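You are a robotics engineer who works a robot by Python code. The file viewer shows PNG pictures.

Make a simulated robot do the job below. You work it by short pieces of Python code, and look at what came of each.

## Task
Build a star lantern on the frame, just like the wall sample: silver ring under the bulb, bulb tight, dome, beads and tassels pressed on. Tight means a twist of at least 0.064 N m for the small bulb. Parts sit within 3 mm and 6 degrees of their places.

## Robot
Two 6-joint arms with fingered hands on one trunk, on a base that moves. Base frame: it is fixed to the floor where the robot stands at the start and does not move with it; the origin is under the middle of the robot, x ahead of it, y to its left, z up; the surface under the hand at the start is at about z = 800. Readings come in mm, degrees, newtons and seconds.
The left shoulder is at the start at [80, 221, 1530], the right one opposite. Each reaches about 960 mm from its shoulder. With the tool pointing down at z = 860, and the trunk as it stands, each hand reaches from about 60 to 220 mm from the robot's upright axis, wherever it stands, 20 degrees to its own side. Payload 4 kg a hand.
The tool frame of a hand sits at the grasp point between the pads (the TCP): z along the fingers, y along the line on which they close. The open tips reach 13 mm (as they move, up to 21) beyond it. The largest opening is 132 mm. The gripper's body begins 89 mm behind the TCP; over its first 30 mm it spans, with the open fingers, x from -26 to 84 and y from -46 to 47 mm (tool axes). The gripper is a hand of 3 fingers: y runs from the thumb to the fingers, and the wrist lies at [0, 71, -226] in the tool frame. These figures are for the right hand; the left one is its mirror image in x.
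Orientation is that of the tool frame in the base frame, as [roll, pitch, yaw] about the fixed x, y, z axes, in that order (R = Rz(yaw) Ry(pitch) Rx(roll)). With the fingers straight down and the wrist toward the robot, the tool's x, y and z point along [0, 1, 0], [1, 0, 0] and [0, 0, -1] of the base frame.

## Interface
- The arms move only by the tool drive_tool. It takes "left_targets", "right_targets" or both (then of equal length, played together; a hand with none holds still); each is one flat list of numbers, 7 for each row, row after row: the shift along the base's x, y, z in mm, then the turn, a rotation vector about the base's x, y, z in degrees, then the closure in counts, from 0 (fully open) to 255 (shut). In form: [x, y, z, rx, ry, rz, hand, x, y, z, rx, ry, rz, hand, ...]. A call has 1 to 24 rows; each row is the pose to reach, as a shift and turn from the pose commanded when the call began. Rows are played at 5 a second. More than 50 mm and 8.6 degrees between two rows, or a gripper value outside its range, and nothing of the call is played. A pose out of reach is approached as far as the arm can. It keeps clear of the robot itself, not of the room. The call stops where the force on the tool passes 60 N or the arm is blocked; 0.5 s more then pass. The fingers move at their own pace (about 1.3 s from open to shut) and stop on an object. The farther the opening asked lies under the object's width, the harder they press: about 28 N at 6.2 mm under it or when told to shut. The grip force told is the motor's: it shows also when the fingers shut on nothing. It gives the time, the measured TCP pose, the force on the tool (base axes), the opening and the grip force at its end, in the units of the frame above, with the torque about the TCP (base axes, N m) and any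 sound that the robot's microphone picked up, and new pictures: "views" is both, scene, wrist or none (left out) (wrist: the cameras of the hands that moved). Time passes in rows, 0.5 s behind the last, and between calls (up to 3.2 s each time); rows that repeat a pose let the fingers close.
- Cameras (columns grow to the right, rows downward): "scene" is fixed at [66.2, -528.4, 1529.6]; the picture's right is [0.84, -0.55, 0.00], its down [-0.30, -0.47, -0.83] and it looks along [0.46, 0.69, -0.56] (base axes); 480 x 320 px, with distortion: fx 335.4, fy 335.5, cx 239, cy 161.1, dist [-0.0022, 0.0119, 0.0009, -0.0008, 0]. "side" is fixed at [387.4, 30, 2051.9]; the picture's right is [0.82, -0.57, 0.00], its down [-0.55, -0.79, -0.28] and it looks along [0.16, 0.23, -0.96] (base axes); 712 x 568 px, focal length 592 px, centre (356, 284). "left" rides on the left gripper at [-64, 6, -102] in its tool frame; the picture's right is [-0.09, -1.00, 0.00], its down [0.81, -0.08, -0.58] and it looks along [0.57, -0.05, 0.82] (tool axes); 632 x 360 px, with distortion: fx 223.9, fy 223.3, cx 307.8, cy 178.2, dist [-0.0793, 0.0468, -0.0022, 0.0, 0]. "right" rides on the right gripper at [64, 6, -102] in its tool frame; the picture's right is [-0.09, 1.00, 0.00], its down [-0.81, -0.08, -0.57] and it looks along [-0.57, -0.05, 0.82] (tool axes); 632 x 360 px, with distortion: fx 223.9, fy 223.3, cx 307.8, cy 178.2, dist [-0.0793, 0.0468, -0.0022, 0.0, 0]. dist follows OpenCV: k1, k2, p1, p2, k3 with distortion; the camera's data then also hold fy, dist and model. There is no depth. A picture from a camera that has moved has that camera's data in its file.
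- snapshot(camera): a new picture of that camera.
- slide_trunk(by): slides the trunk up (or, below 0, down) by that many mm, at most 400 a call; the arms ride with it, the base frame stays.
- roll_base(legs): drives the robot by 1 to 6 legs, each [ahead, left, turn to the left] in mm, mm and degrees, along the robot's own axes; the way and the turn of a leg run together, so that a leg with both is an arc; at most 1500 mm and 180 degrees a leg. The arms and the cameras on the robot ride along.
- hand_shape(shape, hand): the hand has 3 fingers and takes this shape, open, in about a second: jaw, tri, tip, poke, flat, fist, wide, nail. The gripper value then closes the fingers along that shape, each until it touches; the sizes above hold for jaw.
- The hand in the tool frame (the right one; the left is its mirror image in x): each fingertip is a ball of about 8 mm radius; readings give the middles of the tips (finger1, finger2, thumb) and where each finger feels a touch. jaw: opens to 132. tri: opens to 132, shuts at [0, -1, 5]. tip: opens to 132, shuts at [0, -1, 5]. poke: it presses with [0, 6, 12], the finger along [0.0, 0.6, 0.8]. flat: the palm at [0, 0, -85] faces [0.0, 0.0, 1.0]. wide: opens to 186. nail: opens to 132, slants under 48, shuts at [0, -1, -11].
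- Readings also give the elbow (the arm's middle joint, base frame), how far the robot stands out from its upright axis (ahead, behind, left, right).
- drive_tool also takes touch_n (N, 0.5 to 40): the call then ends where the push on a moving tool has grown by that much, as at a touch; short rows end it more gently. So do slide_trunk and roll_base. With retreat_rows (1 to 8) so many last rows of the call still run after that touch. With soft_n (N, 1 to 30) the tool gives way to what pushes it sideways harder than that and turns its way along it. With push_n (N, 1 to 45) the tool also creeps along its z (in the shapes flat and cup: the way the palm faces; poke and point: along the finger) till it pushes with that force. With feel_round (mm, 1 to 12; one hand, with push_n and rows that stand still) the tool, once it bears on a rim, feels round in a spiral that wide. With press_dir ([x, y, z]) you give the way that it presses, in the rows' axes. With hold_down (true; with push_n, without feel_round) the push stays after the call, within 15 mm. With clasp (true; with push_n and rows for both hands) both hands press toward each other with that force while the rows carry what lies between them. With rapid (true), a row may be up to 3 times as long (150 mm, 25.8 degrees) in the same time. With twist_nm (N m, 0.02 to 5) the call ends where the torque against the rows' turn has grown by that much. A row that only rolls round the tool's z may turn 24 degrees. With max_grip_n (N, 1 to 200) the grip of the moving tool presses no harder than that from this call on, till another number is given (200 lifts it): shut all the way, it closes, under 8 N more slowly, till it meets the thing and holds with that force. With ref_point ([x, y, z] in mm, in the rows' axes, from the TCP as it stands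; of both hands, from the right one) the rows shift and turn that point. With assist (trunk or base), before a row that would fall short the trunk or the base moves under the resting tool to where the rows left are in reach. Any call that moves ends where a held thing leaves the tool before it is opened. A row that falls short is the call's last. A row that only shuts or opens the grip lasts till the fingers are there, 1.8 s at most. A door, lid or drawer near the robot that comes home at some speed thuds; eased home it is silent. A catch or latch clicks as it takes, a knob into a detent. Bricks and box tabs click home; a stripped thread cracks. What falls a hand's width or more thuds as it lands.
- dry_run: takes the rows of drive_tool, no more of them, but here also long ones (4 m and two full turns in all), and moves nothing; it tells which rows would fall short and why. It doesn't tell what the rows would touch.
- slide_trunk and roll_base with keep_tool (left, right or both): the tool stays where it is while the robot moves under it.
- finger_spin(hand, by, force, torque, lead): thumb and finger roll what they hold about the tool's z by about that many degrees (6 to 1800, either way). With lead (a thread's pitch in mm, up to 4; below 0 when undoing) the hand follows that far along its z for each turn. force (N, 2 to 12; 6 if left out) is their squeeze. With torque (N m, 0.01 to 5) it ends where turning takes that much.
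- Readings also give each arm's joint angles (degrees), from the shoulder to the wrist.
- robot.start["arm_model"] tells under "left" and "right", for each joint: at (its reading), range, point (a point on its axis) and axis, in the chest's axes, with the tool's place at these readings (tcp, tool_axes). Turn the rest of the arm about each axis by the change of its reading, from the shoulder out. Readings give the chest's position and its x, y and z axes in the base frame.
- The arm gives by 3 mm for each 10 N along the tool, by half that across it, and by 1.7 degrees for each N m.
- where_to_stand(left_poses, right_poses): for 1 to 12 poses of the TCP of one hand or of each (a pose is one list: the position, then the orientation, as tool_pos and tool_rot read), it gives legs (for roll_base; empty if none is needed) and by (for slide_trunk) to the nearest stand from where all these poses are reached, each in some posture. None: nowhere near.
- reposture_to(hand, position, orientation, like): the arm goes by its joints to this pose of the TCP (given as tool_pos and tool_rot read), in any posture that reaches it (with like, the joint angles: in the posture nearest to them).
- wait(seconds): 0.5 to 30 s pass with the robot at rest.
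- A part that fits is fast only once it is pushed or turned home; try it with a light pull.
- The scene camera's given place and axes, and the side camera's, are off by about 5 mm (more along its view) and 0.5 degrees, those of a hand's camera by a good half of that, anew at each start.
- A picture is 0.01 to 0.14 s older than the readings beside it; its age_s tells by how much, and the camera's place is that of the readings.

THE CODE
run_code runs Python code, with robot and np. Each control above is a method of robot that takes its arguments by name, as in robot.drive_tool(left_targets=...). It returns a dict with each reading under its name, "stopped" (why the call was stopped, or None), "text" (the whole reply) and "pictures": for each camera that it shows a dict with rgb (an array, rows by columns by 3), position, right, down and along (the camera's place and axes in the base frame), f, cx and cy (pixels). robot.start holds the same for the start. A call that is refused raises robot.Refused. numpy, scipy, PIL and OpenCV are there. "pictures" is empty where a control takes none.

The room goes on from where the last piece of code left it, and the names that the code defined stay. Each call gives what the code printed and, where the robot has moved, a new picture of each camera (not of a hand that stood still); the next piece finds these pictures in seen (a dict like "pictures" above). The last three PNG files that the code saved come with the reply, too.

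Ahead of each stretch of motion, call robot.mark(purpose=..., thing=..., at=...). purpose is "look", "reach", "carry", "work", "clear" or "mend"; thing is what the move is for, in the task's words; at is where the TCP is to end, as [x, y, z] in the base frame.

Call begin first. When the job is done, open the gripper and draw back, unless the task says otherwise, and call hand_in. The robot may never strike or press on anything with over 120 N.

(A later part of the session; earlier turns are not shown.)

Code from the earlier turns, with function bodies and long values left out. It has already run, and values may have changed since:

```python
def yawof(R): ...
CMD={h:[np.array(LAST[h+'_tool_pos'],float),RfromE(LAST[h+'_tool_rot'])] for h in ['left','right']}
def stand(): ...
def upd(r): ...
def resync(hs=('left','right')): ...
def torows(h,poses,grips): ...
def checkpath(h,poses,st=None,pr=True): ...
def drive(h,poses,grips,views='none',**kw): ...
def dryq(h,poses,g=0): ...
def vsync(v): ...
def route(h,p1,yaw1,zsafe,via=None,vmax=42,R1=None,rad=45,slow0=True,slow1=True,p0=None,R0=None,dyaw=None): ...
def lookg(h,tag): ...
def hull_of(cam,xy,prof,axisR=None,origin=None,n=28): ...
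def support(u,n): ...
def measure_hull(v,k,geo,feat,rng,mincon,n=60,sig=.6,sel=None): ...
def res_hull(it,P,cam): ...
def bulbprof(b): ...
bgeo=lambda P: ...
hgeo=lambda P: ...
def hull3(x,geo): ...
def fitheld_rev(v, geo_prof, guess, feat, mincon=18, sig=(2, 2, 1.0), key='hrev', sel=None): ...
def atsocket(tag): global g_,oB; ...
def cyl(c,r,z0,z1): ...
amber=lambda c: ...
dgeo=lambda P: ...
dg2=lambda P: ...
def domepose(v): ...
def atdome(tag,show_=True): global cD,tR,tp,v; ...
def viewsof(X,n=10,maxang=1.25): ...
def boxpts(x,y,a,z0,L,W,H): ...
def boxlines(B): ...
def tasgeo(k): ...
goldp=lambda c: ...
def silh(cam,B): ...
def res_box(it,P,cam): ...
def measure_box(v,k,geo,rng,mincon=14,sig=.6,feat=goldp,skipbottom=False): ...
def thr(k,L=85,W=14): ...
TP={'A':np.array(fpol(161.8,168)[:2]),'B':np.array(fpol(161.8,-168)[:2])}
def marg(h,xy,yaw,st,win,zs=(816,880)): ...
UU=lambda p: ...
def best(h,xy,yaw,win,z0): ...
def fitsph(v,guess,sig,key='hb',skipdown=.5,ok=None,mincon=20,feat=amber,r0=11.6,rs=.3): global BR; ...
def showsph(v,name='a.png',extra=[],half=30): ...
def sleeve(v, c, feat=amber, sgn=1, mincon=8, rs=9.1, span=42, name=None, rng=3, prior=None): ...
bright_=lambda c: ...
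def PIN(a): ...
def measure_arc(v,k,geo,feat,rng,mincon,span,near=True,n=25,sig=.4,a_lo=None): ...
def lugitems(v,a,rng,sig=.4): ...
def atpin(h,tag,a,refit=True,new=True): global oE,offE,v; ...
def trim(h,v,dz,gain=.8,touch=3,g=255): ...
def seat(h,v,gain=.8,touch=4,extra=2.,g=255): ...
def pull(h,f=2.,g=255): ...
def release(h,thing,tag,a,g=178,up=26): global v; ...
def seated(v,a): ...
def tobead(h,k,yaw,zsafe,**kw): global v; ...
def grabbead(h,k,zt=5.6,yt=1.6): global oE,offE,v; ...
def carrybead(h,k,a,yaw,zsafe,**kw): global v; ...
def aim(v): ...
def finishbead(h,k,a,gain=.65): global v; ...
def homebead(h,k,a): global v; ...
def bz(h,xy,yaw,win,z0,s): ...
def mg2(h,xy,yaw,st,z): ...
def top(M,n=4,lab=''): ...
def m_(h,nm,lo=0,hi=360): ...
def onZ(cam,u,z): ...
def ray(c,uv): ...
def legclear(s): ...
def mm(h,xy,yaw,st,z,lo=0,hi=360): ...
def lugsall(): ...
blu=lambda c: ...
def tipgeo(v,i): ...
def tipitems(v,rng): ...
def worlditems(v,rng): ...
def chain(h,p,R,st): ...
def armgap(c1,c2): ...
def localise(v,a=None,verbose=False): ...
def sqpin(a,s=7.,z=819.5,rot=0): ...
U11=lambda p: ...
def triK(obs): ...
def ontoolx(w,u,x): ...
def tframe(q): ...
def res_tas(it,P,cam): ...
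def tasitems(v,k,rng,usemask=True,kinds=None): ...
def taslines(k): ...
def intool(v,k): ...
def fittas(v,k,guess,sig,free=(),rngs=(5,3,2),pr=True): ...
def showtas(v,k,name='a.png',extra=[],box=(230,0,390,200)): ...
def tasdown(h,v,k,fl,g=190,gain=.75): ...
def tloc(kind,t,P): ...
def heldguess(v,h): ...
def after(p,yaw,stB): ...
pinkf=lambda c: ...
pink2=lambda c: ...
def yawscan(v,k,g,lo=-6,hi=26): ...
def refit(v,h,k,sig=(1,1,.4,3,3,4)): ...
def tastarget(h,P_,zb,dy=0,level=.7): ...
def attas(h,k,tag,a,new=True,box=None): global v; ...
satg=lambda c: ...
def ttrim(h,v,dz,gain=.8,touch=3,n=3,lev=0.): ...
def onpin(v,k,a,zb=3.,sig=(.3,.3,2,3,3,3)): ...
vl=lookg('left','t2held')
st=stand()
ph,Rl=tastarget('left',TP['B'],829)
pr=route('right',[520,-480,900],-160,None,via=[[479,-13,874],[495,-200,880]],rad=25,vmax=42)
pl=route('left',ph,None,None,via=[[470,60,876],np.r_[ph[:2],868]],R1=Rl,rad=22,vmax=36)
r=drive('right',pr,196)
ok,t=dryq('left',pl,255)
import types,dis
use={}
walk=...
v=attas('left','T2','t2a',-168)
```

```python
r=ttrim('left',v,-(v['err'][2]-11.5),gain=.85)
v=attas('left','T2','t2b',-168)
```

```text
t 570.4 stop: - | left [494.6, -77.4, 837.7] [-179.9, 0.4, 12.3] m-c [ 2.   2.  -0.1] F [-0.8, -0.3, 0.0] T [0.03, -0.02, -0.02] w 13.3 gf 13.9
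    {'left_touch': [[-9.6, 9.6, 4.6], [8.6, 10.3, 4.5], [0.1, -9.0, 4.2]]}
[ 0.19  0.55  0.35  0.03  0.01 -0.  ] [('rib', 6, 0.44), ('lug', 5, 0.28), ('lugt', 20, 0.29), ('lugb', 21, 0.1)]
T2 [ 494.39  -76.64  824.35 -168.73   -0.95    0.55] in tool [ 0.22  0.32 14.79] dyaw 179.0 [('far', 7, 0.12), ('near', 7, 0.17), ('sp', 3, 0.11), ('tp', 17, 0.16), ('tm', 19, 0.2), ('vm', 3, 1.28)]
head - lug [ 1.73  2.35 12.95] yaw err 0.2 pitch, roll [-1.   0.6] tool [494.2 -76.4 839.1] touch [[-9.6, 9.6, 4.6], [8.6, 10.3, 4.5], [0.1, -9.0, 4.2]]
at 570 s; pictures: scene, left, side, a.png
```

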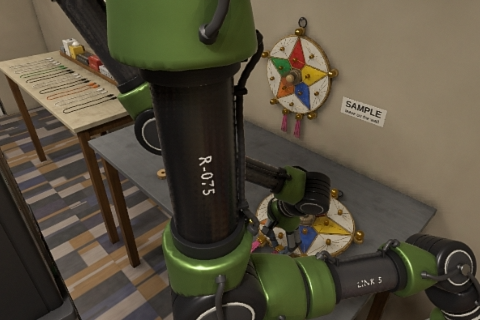

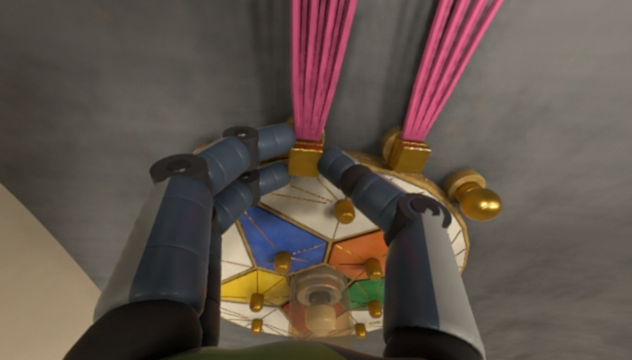

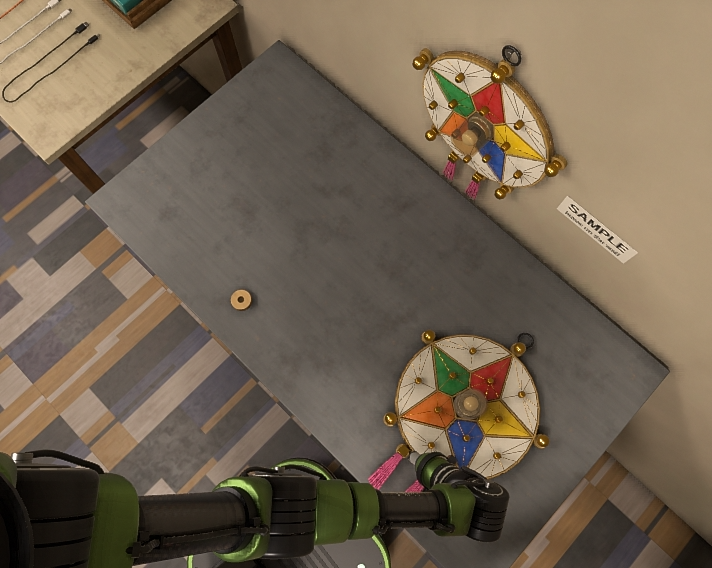

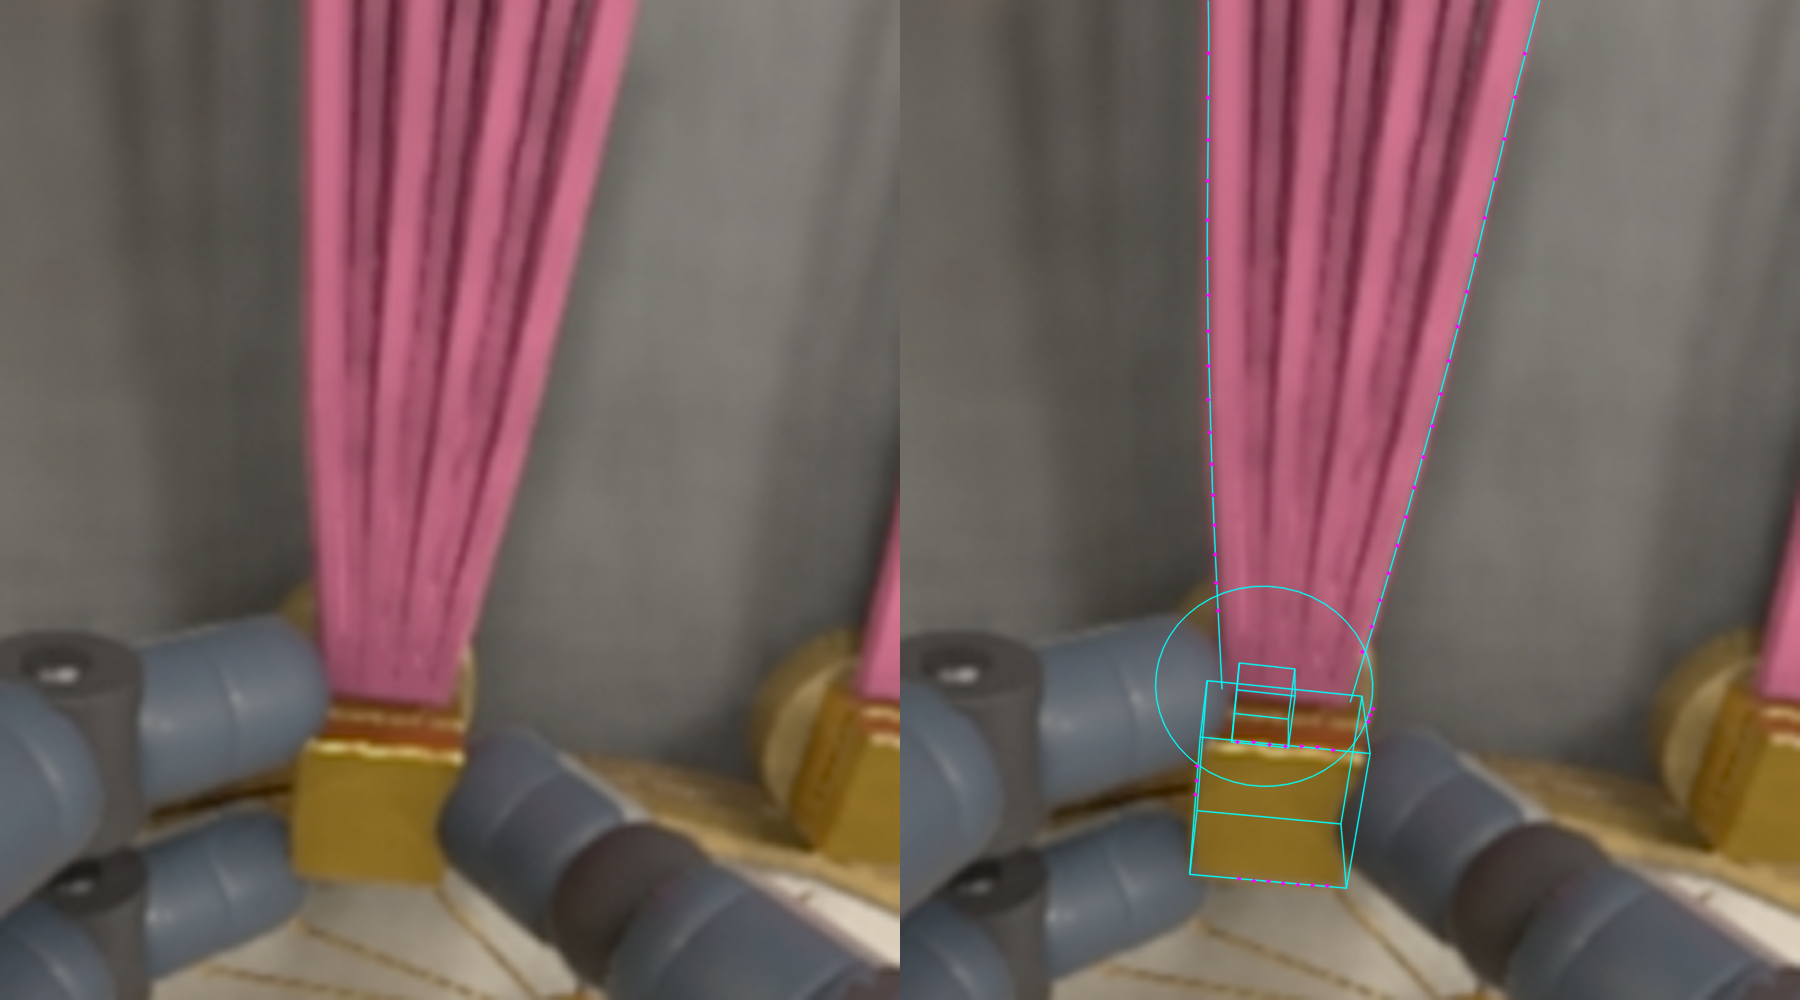

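```python
vsync(v); p,R=CMD['left']; d=np.r_[-.75*v['err'][:2],-2.2]
r=drive('left',[(p+d*b_,R) for b_ in (.4,.8,1,1,1)],255)
v=attas('left','T2','t2c',-168)
```

```text
t 571.6 stop: - | left [490.4, -78.0, 835.7] [-179.9, 0.4, 12.3] m-c [-2.5  0.2 -1.2] F [-0.35, 0.32, -0.14] T [0.04, -0.02, 0.0] w 13.3 gf 14.4
    {'left_touch': [[-9.2, 8.7, 3.8], [9.0, 10.9, 4.5], [0.4, -8.4, 4.1]]}
[ 1.31 -0.54  0.21 -0.02 -0.03 -0.06] [('rib', 6, 0.32), ('lug', 5, 0.39), ('lugt', 16, 0.32), ('lugb', 21, 0.1)]
T2 [ 491.64  -78.57  821.72 -168.8    -1.01   -0.21] in tool [ 0.17  0.31 14.74] dyaw 179.0 [('far', 7, 0.18), ('near', 7, 0.21), ('sp', 3, 0.34), ('tp', 17, 0.24), ('tm', 19, 0.25)]
head - lug [-1.01  0.41 10.32] yaw err 0.1 pitch, roll [-1.  -0.2] tool [491.5 -78.3 836.5] touch [[-9.2, 8.7, 3.8], [9.0, 10.9, 4.5], [0.4, -8.4, 4.1]]
at 572 s; pictures: scene, left, side, a.png
```

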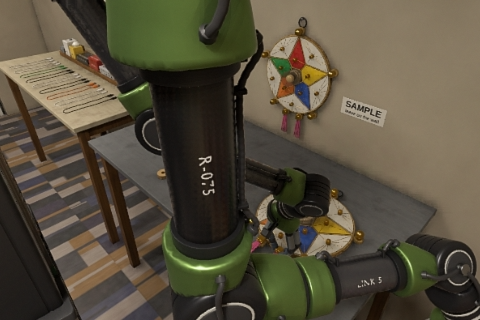

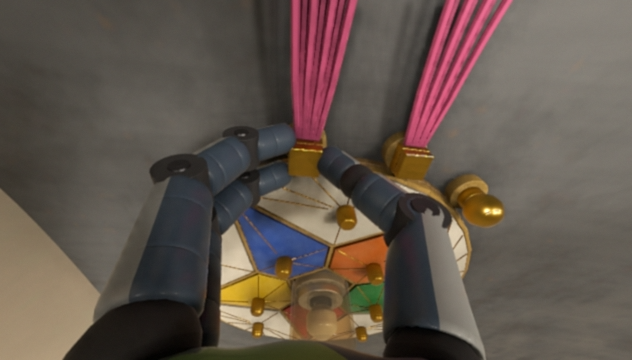

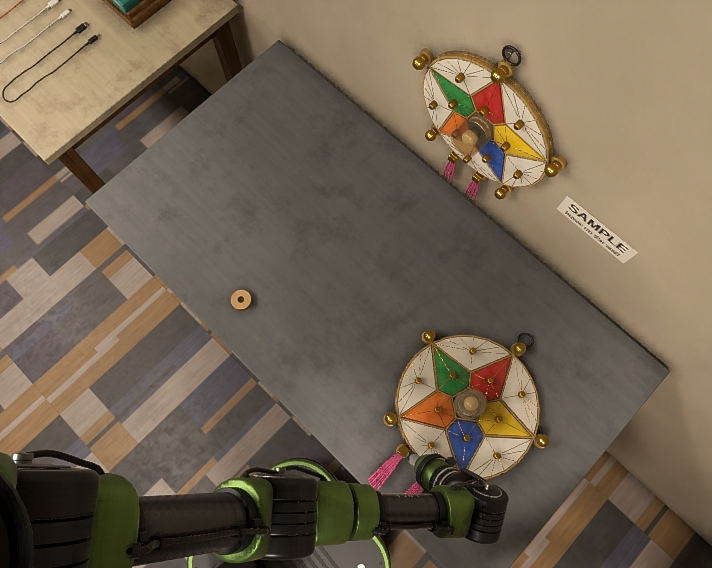

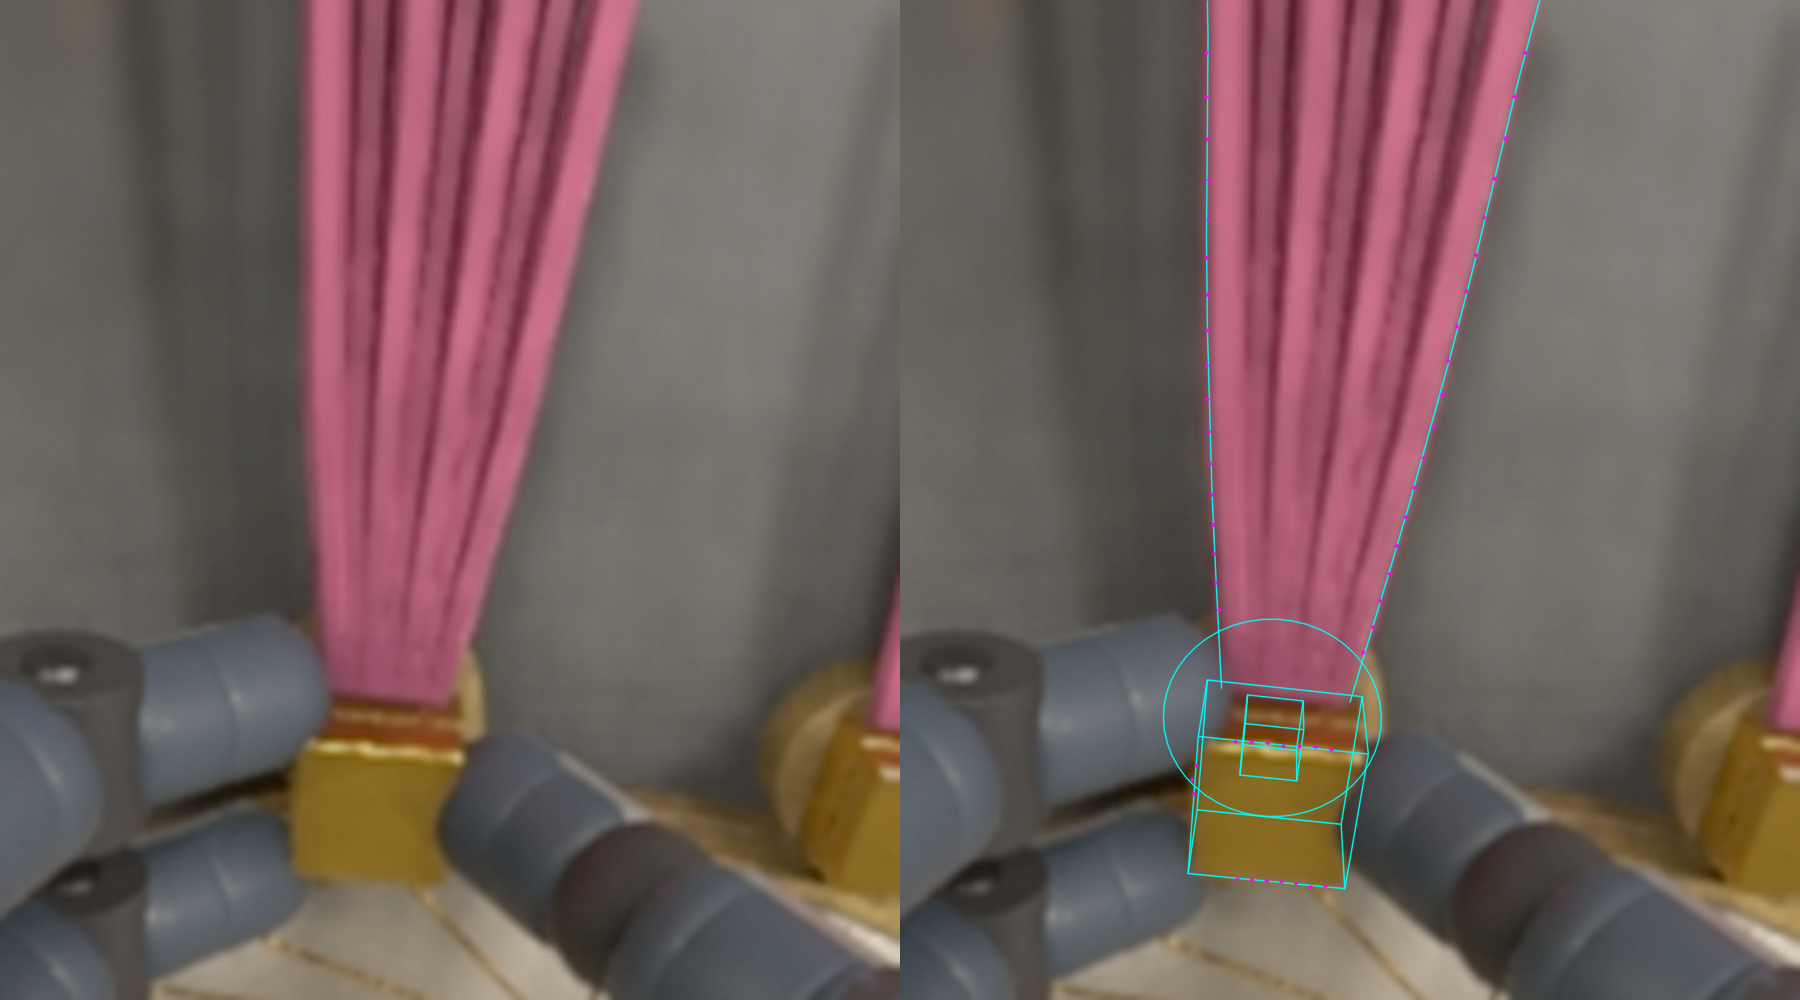

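```python
r=seat('left',v,gain=.9,touch=3.5,extra=1.5)
v=attas('left','T2','t2d',-168)
```

```text
t 574.4 stop: stopped in row 11 (left hand): the force on the tool changed by as muc | left [491.3, -79.1, 826.7] [-179.9, 0.4, 12.3] m-c [0. 0. 0.] F [0.3, -0.6, 0.2] T [0.02, -0.03, 0.03] w 13.4 gf 14.4
    {'left_touch': [[-8.9, 8.6, 4.5], [8.5, 10.2, 4.9], [-0.3, -8.7, 3.8]], 'heard': 'snap'}
[ 0.82 -0.01  0.55 -0.01  0.05 -0.  ] [('rib', 8, 1.02), ('lug', 5, 0.21), ('lugt', 13, 0.2), ('lugb', 20, 0.26), ('lugt', 5, 0.49)]
T2 [ 492.63  -79.18  813.58 -168.28    0.16   -0.9 ] in tool [ 0.39  0.24 14.57] dyaw 179.5 [('far', 7, 0.53), ('near', 7, 0.33), ('sp', 2, 0.06), ('tp', 17, 0.28), ('tm', 19, 0.23)]
head - lug [-0.03 -0.2   2.18] yaw err 0.6 pitch, roll [ 0.2 -0.9] tool [492.3 -79.  828.2] touch [[-8.9, 8.6, 4.5], [8.5, 10.2, 4.9], [-0.3, -8.7, 3.8]]
at 574 s; pictures: scene, left, side, a.png
```

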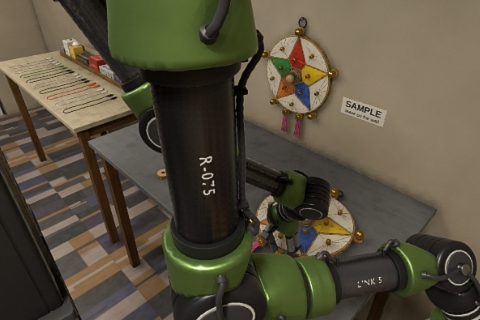

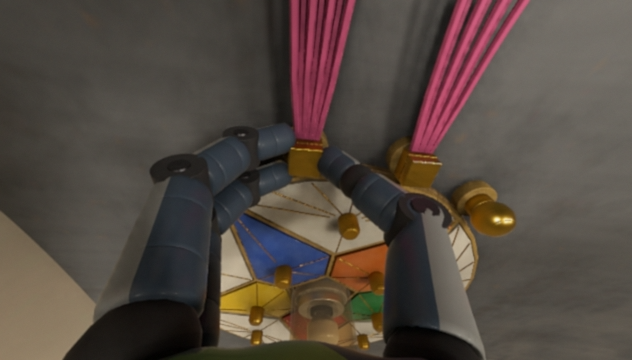

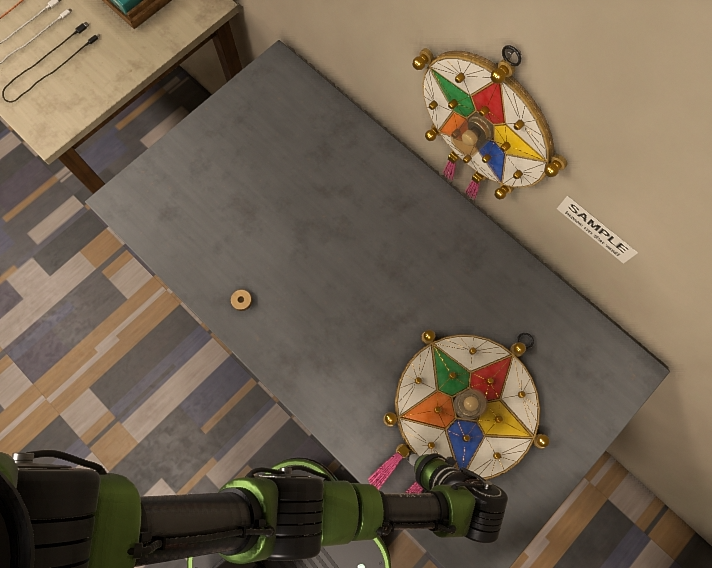

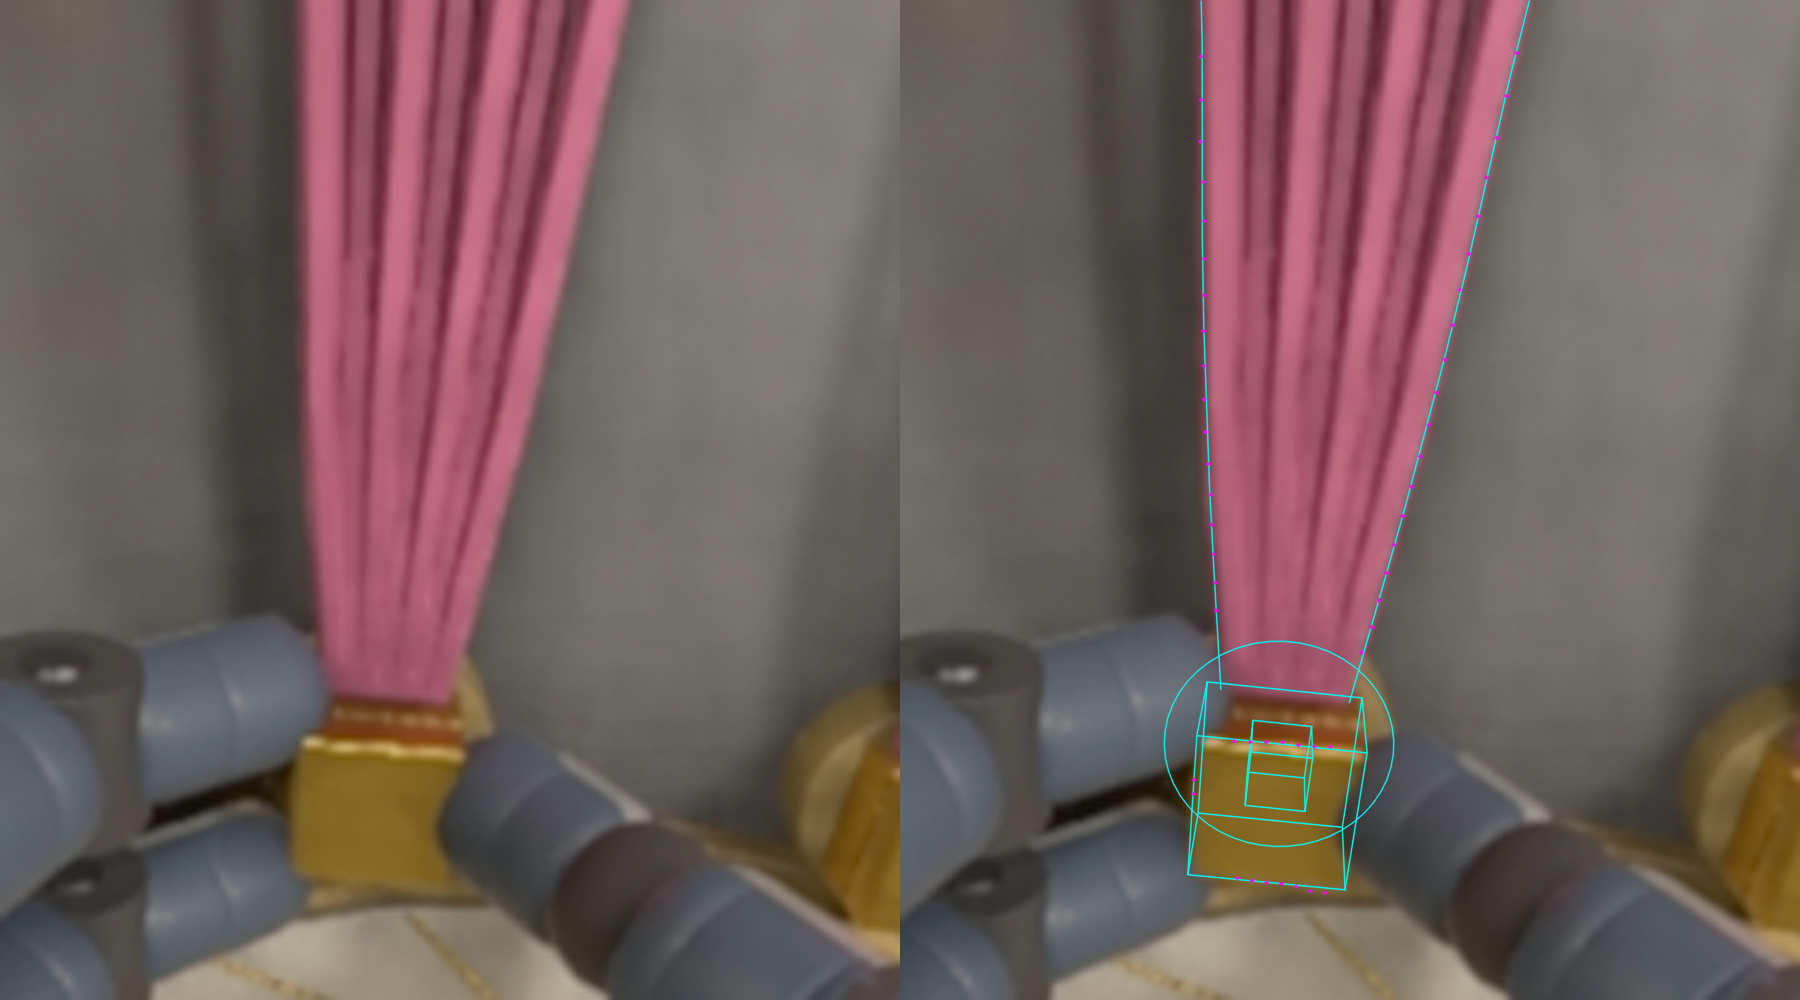

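```python
robot.mark(purpose='work',thing='tassel',at=[492.3,-79.,826.])
p,R=CMD['left']; z0=p[2]
r=drive('left',[(p,R)]*5,255,push_n=8)
print(r['left_tool_pos'],r.get('left_mean force'),r['left_wrist_force'])
p,R=CMD['left']
zt=z0+2.2-p[2]; print('rise',zt)
r=drive('left',[(p+[0,0,z],R) for z in list(np.linspace(zt/4,zt,4))+[zt]*3],255)
print(r['left_tool_pos'],r.get('left_mean force'),r['left_wrist_force'])
v=lookg('left','t2pull'); _=onpin(v,'T2',-168,zb=2.2)
```

```text
t 575.5 stop: - | left [492.1, -78.1, 825.6] [-180.0, 0.4, 12.3] m-c [0. 0. 0.] F [-1.91, -0.48, 6.88] T [-0.04, -0.01, 0.0] w 13.4 gf 13.8
    {'left_touch': [[-8.9, 9.2, 4.2], [8.9, 9.2, 3.9], [0.0, -8.9, 4.2]]}
[492.1, -78.1, 825.6] [-1.91, -0.48, 6.88] [-2.4, 0.0, 7.1]
rise 3.300000000000068
t 577.0 stop: - | left [492.0, -78.9, 826.8] [-180.0, 0.4, 12.3] m-c [-0.1 -0.8 -2.1] F [0.96, -0.95, 0.33] T [0.0, 0.0, 0.02] w 13.0 gf 13.9
    {'left_touch': [[-8.8, 9.1, 4.7], [8.3, 9.9, 4.4], [-0.5, -7.7, 3.8]]}
[492.0, -78.9, 826.8] [0.96, -0.95, 0.33] [2.4, -0.8, -0.3]
T2 [492.38 -78.84 813.   191.67   0.17   0.12] in tool [ 0.47  0.41 14.42] dyaw 179.5 [('far', 7, 0.73), ('near', 7, 0.29), ('sp', 3, 0.09), ('tp', 17, 0.27), ('tm', 19, 0.22)]
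head - lug [-0.27  0.15  1.6 ] yaw err 0.6 pitch, roll [0.2 0.1] tool [492.  -78.5 827.4]
at 577 s; pictures: scene, side, a.png
```

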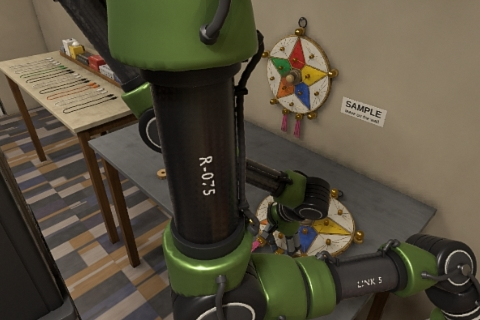

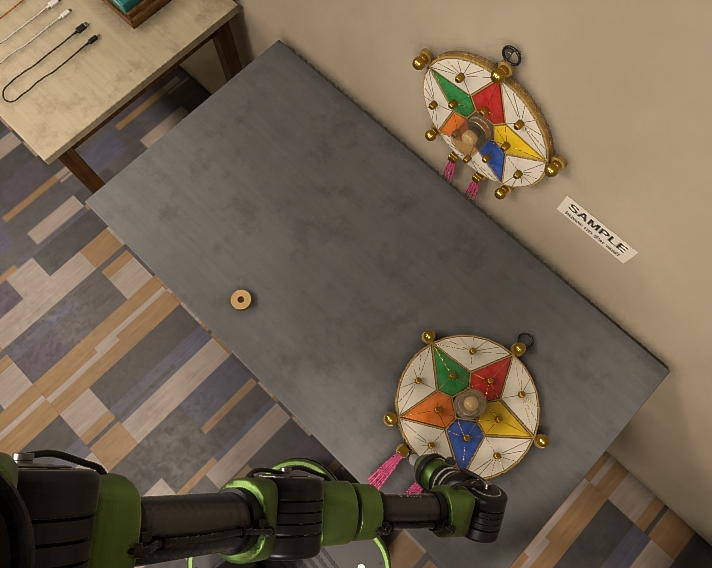

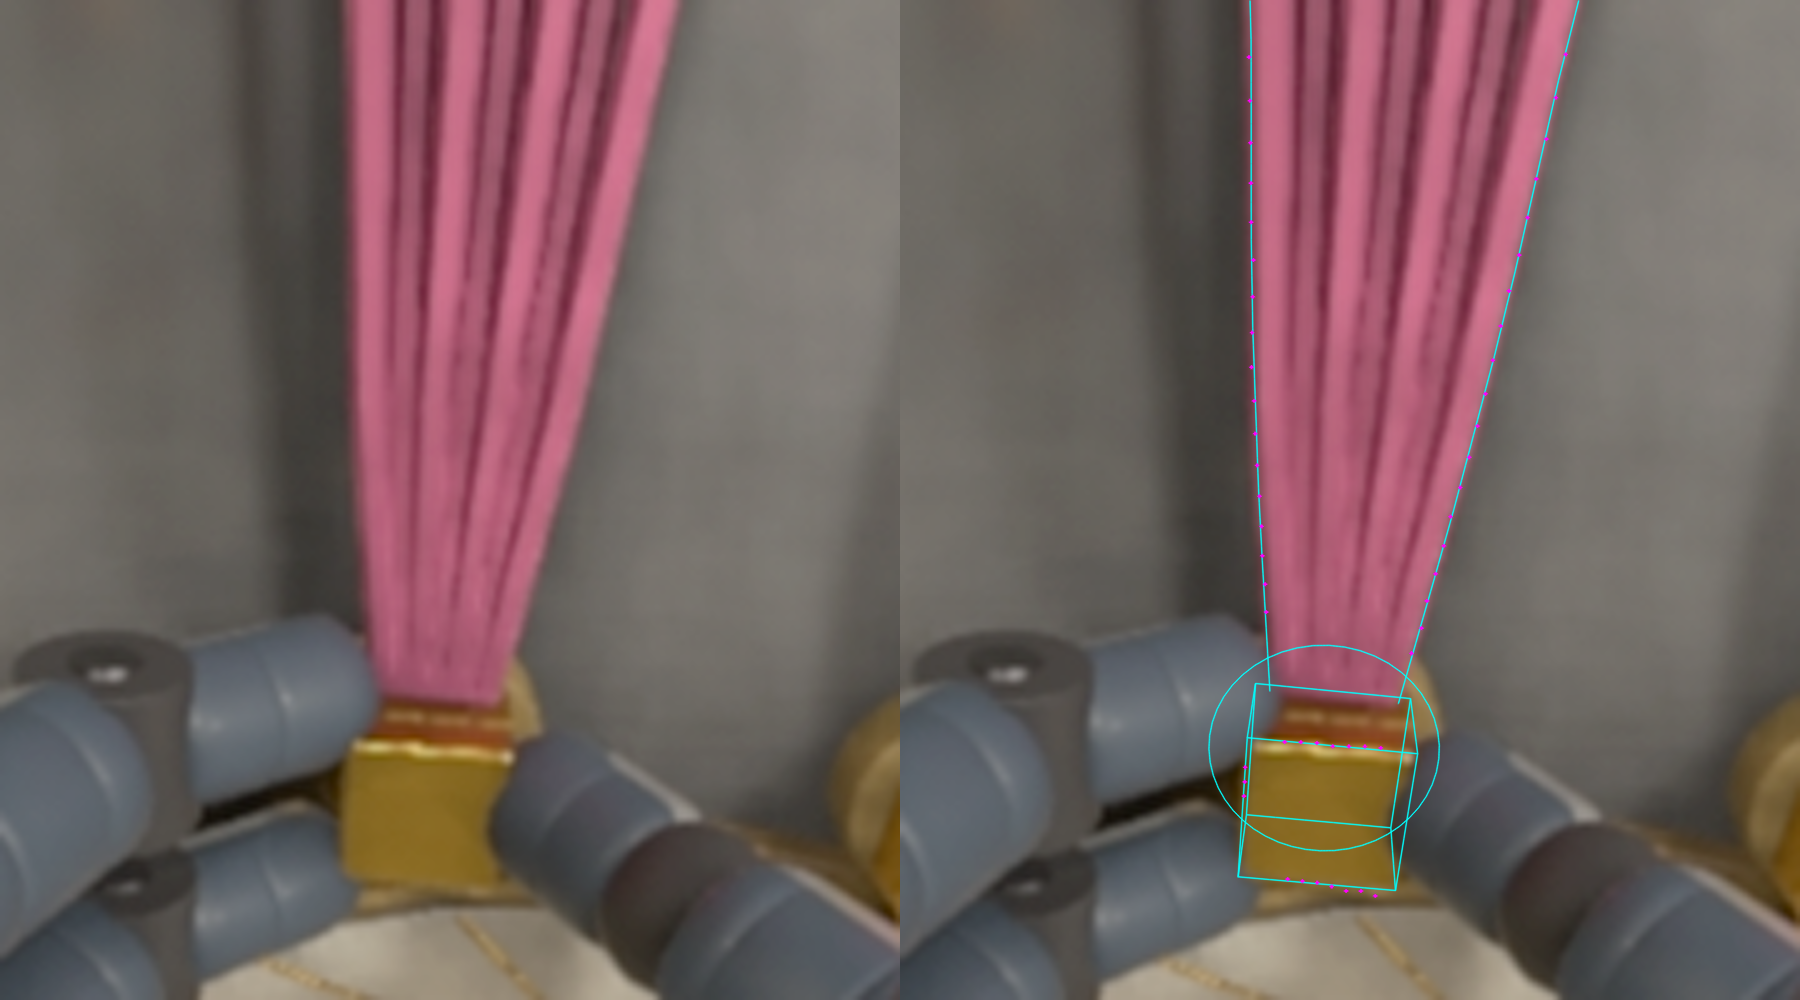

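```python
p,R=CMD['left']
r=drive('left',[(p+[.3,0,z],R) for z in (.8,1.6,2.4,2.4,2.4,2.4)],255)
print(r['left_tool_pos'],r.get('left_mean force'),r['left_wrist_force'])
v=lookg('left','t2pull2'); _=onpin(v,'T2',-168,zb=2.2)
```

```text
t 578.3 stop: - | left [490.8, -77.9, 826.8] [-179.9, 0.4, 12.3] m-c [-1.6  0.2 -4.5] F [-0.29, 0.1, -3.35] T [-0.02, -0.02, -0.01] w 12.9 gf 14.4
    {'left_touch': [[-8.7, 10.4, 4.8], [8.7, 9.7, 5.1], [-0.1, -8.1, 4.4]]}
[490.8, -77.9, 826.8] [-0.29, 0.1, -3.35] [-0.5, -0.8, -3.3]
T2 [492.23 -78.76 813.11 191.5    0.51  -0.26] in tool [ 0.36  0.63 14.86] dyaw 179.3 [('far', 8, 0.4), ('near', 8, 0.3), ('sp', 2, 0.06), ('tp', 17, 0.28), ('tm', 19, 0.26)]
head - lug [-0.42  0.22  1.71] yaw err 0.4 pitch, roll [ 0.5 -0.3] tool [491.8 -78.2 828. ]
at 578 s; pictures: scene, side, a.png
```

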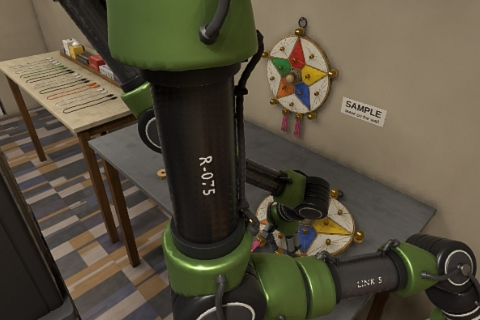

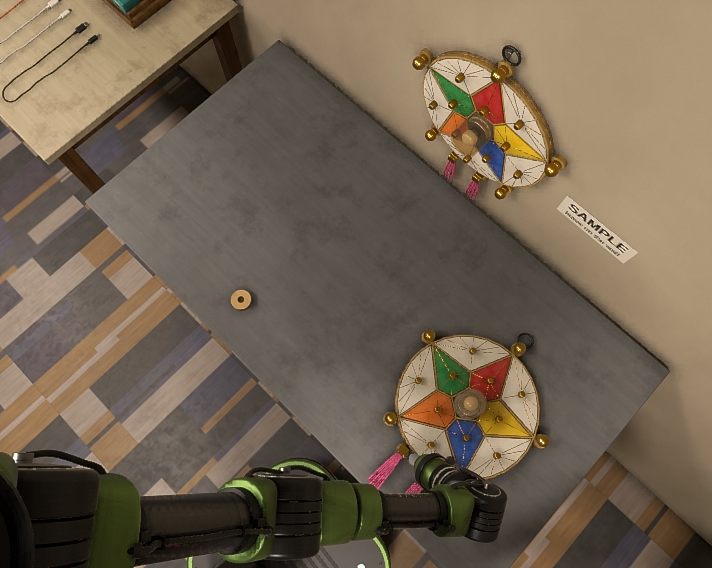

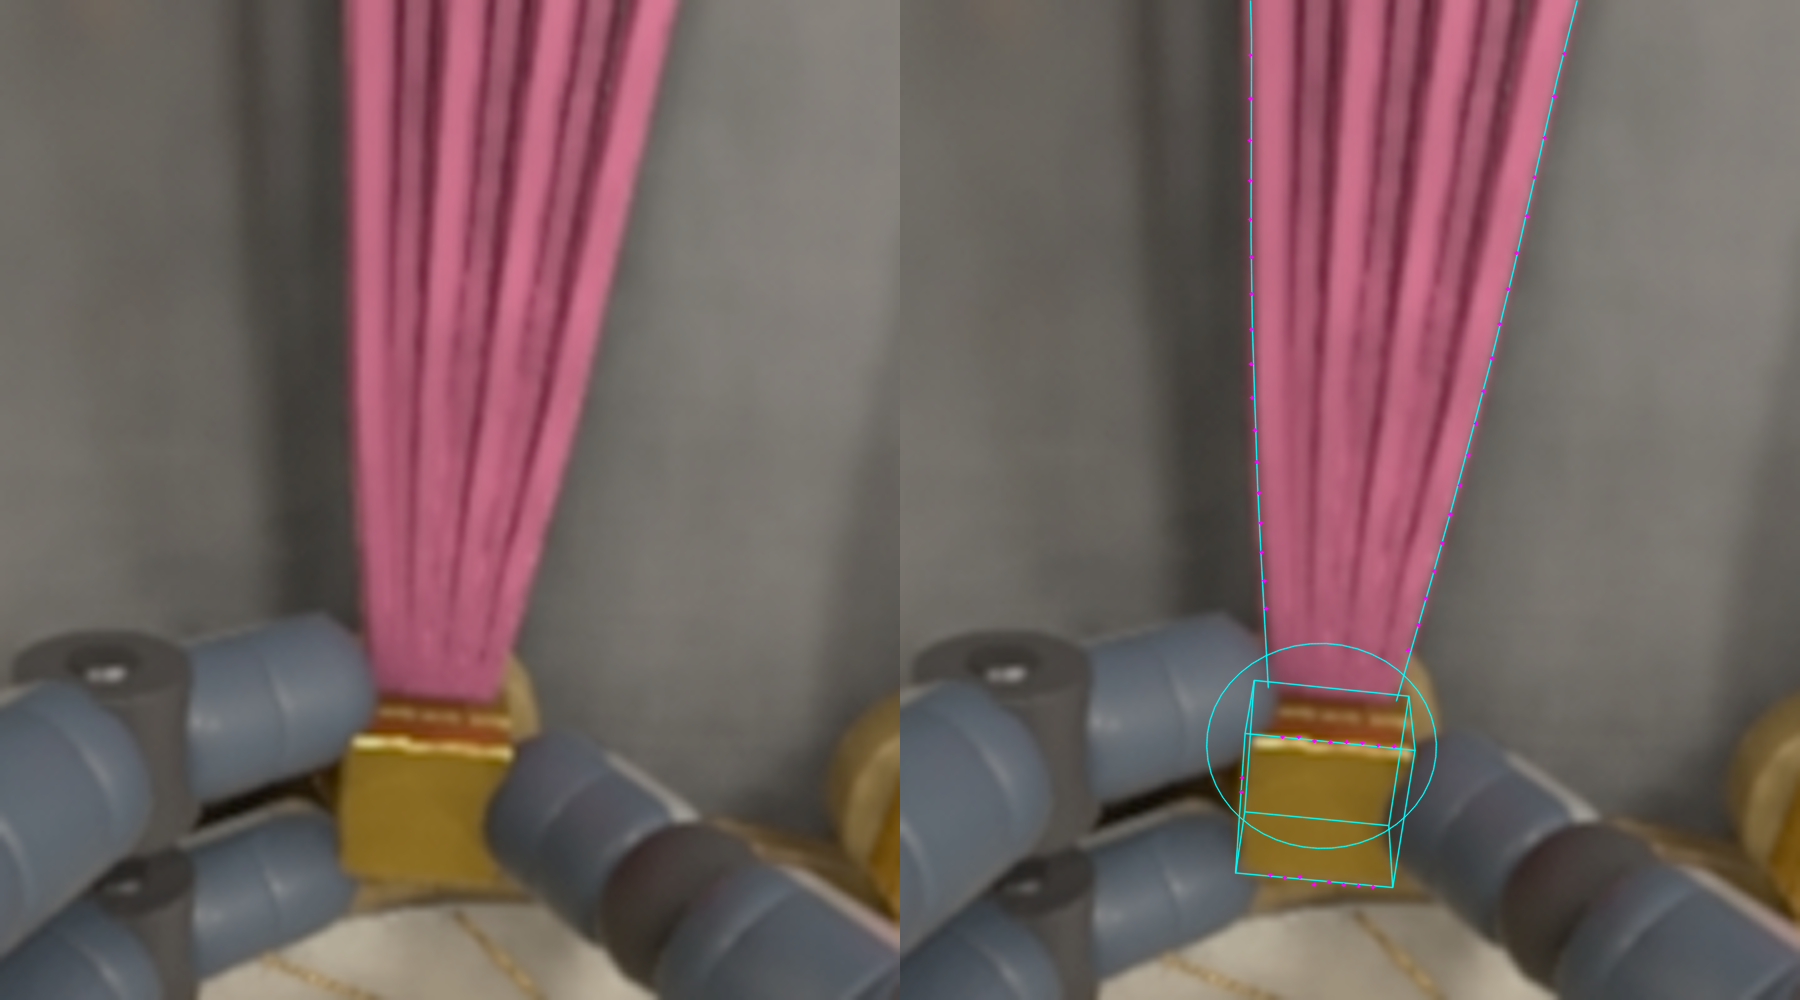

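```python
p,R=CMD['left']; p0=p-[0,0,2.4]
robot.mark(purpose='clear',thing='tassel',at=[float(x) for x in p0+[0,0,32]])
r=drive('left',[(p0,R),(p0,R),(p0+[0,0,1],R),(p0+[0,0,10],R),(p0+[0,0,32],R)],[255,203,203,200,196])
v=lookg('left','t2rel'); _=onpin(v,'T2',-168,zb=1.6)
```

```text
t 580.8 stop: - | left [491.5, -78.4, 856.2] [-179.9, 0.4, 12.3] m-c [-0.9 -0.3 -4.7] F [0.2, 0.4, 1.0] T [0.0, 0.02, 0.02] w 32.0 gf 0.1
T2 [492.8  -78.89 812.97 191.53   0.15   0.57] in tool [-0.14  0.44 43.48] dyaw 179.2 [('far', 7, 0.28), ('near', 9, 0.18), ('sp', 9, 0.26), ('sm', 5, 0.62), ('tp', 19, 0.2), ('tm', 20, 0.19)]
head - lug [0.15 0.09 1.57] yaw err 0.4 pitch, roll [0.1 0.6] tool [493.2 -78.4 856.4]
at 581 s; pictures: scene, left, side, a.png
```

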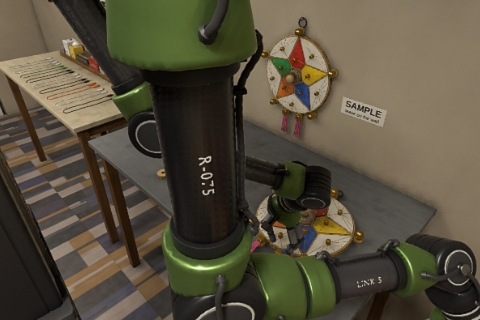

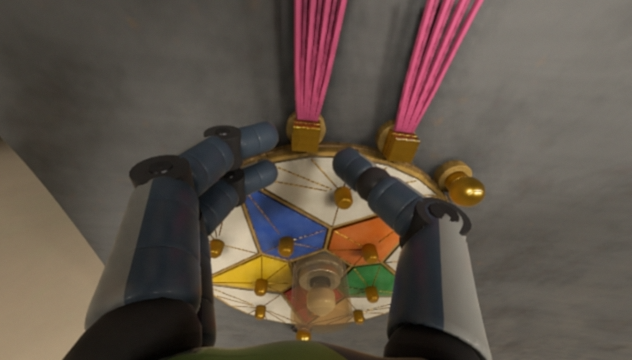

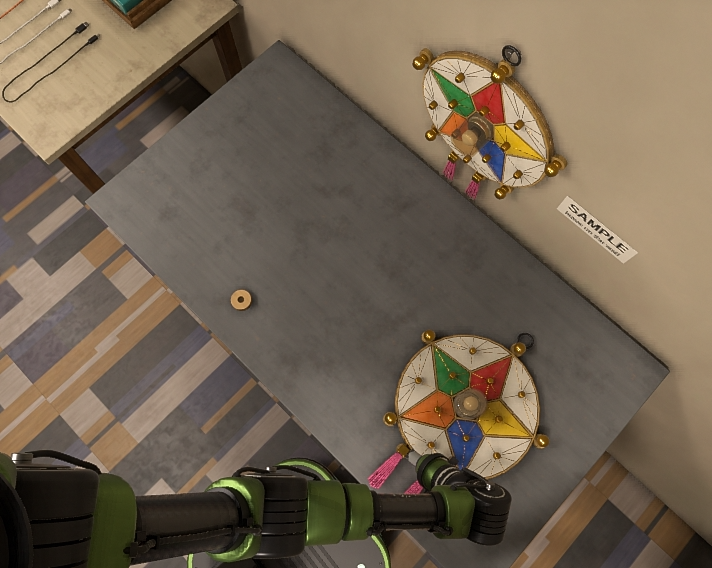

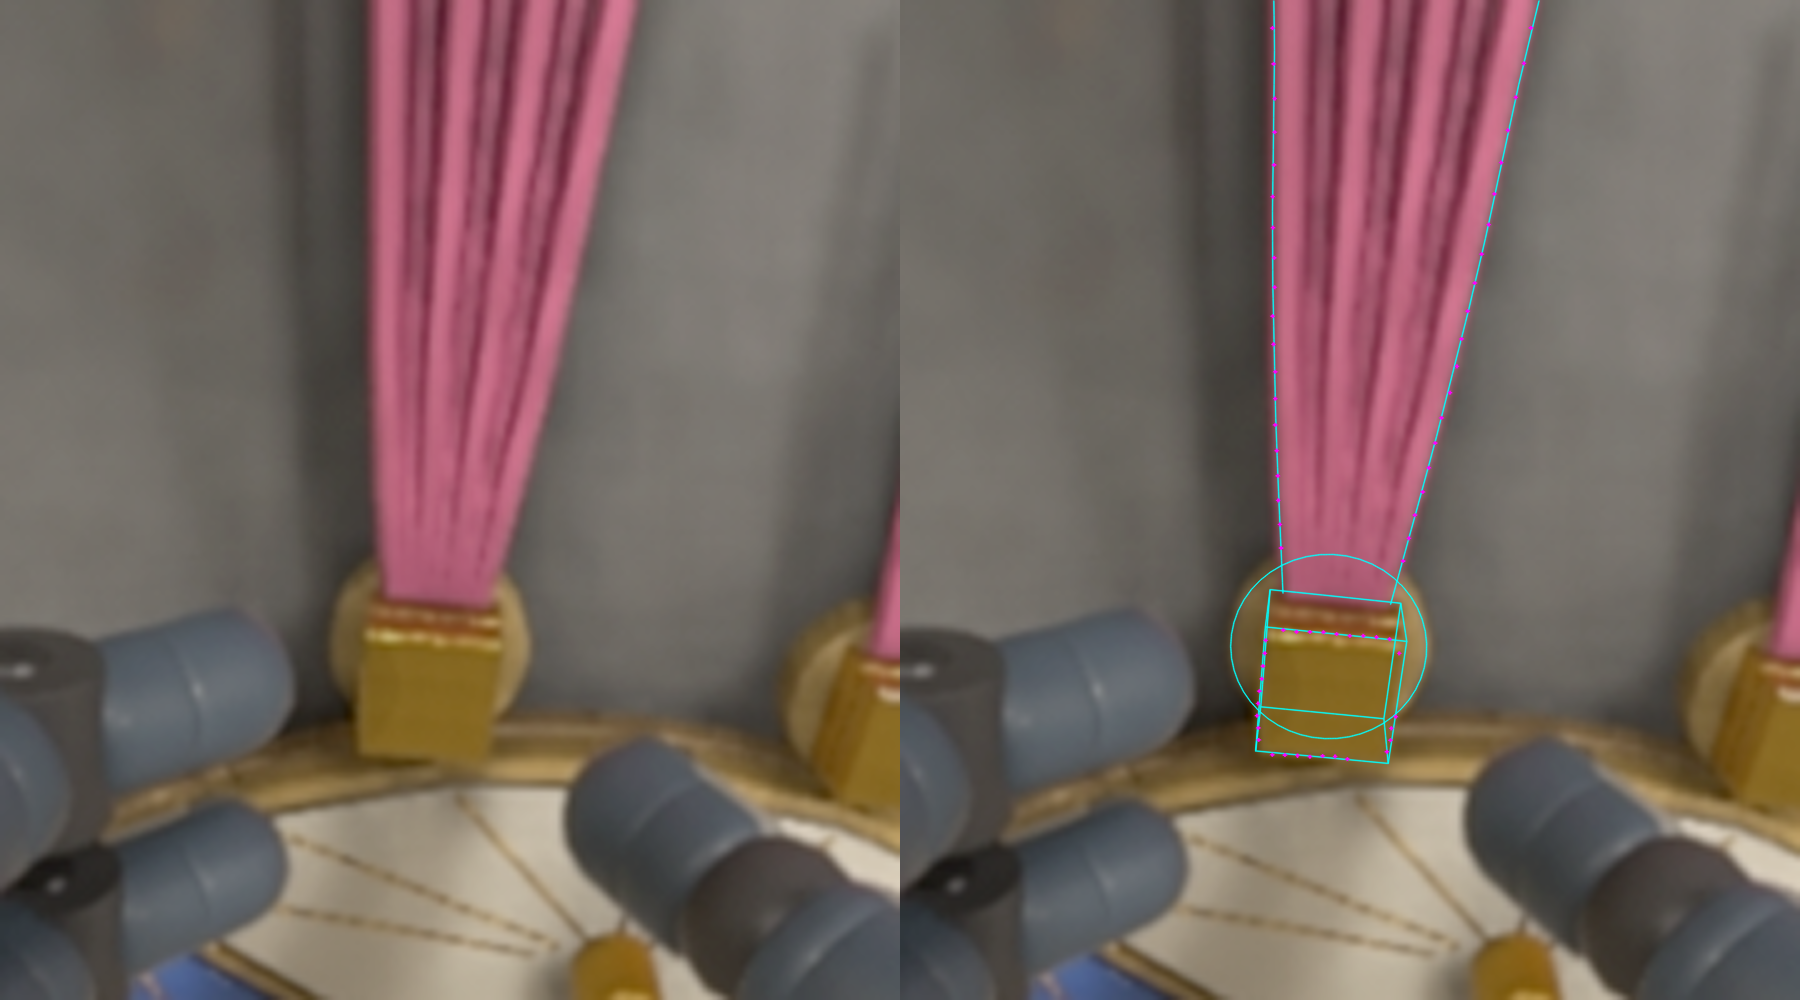

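```python
resync(['left'])
pl=route('left',[440,290,950],0,None,via=[[491,-76,874],[470,70,895]],rad=22,vmax=42)
_=checkpath('left',pl); ok,t=dryq('left',pl,0); print(t); print(np.round([p for p,R in pl]))
if ok:
    n_=len(pl); gl=[196,196,196]+list(np.linspace(170,0,7))+[0]*n_; gl=gl[:n_]
    robot.mark(purpose='clear',thing='star lantern',at=[440.,290.,950.])
    r=robot.drive_tool(left_targets=torows('left',pl,gl),right_targets=torows('right',[tuple(CMD['right'])]*n_,gl),views='none'); upd(r); resync(['left','right'])
    print(r['text'])
```

```text
margins [10, 8, 8, 9, 11, 14, 17, 21, 25, 29, 31, 32, 33]
every row is in reach
[[491. -75. 868.]
 [487. -51. 877.]
 [482. -13. 883.]
 [476.  26. 889.]
 [471.  64. 895.]
 [466. 102. 903.]
 [460. 140. 912.]
 [455. 178. 922.]
 [450. 216. 931.]
 [445. 250. 940.]
 [443. 271. 945.]
 [441. 283. 948.]
 [440. 290. 950.]]
t: 584.5
left_tool_pos: [440.9, 289.6, 950.3]
left_tool_rot: [-179.7, -0.1, -0.1]
left_wrist_force: [0.6, -0.6, -0.1]
left_ft_torque: [0.02, 0.01, -0.01]
left_grip_width: 131.6
left_grasp_force: 0.1
left_shape: tip
left_fingertips: [[-11.9, 73.7, 5.1], [12.0, 74.5, 5.3], [0.3, -75.1, 4.1]]
left_joint angles: [10.6, -9.6, 0.0, 103.0, -38.9, -82.1, -104.7]
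left_elbow: [111.2, 120.1, 1195.4]
right_tool_pos: [518.5, -479.7, 900.4]
right_tool_rot: [179.9, -0.1, -159.7]
right_wrist_force: [0.6, 0.2, 1.0]
right_ft_torque: [0.01, -0.02, 0.01]
right_grip_width: 131.4
right_grasp_force: 0.0
right_shape: tip
right_fingertips: [[12.5, 74.2, 4.5], [-12.1, 74.1, 5.6], [-0.4, -74.9, 4.6]]
right_joint angles: [23.3, -6.5, 0.0, 91.7, -34.8, -62.9, -117.8]
right_elbow: [173.8, -308.9, 1192.7]
left joints allow a turn about the tool's z of: [50.0, -50.0]
right joints allow a turn about the tool's z of: [90.0, -40.0]
trunk travel left (down, up): [-823.0, 17.0]
robot x, y, heading: [77.5, -95.4, 5.9]
stands out: [448.0, 290.0, 438.0, 507.0]
chest position: [77.8, -99.3, 1570.7]
chest axes: [[0.9953, 0.0973, -0.0013], [-0.0973, 0.9953, 0.0001], [0.0013, 0.0, 1.0]]
at 584 s; pictures: scene, right, left, side
```

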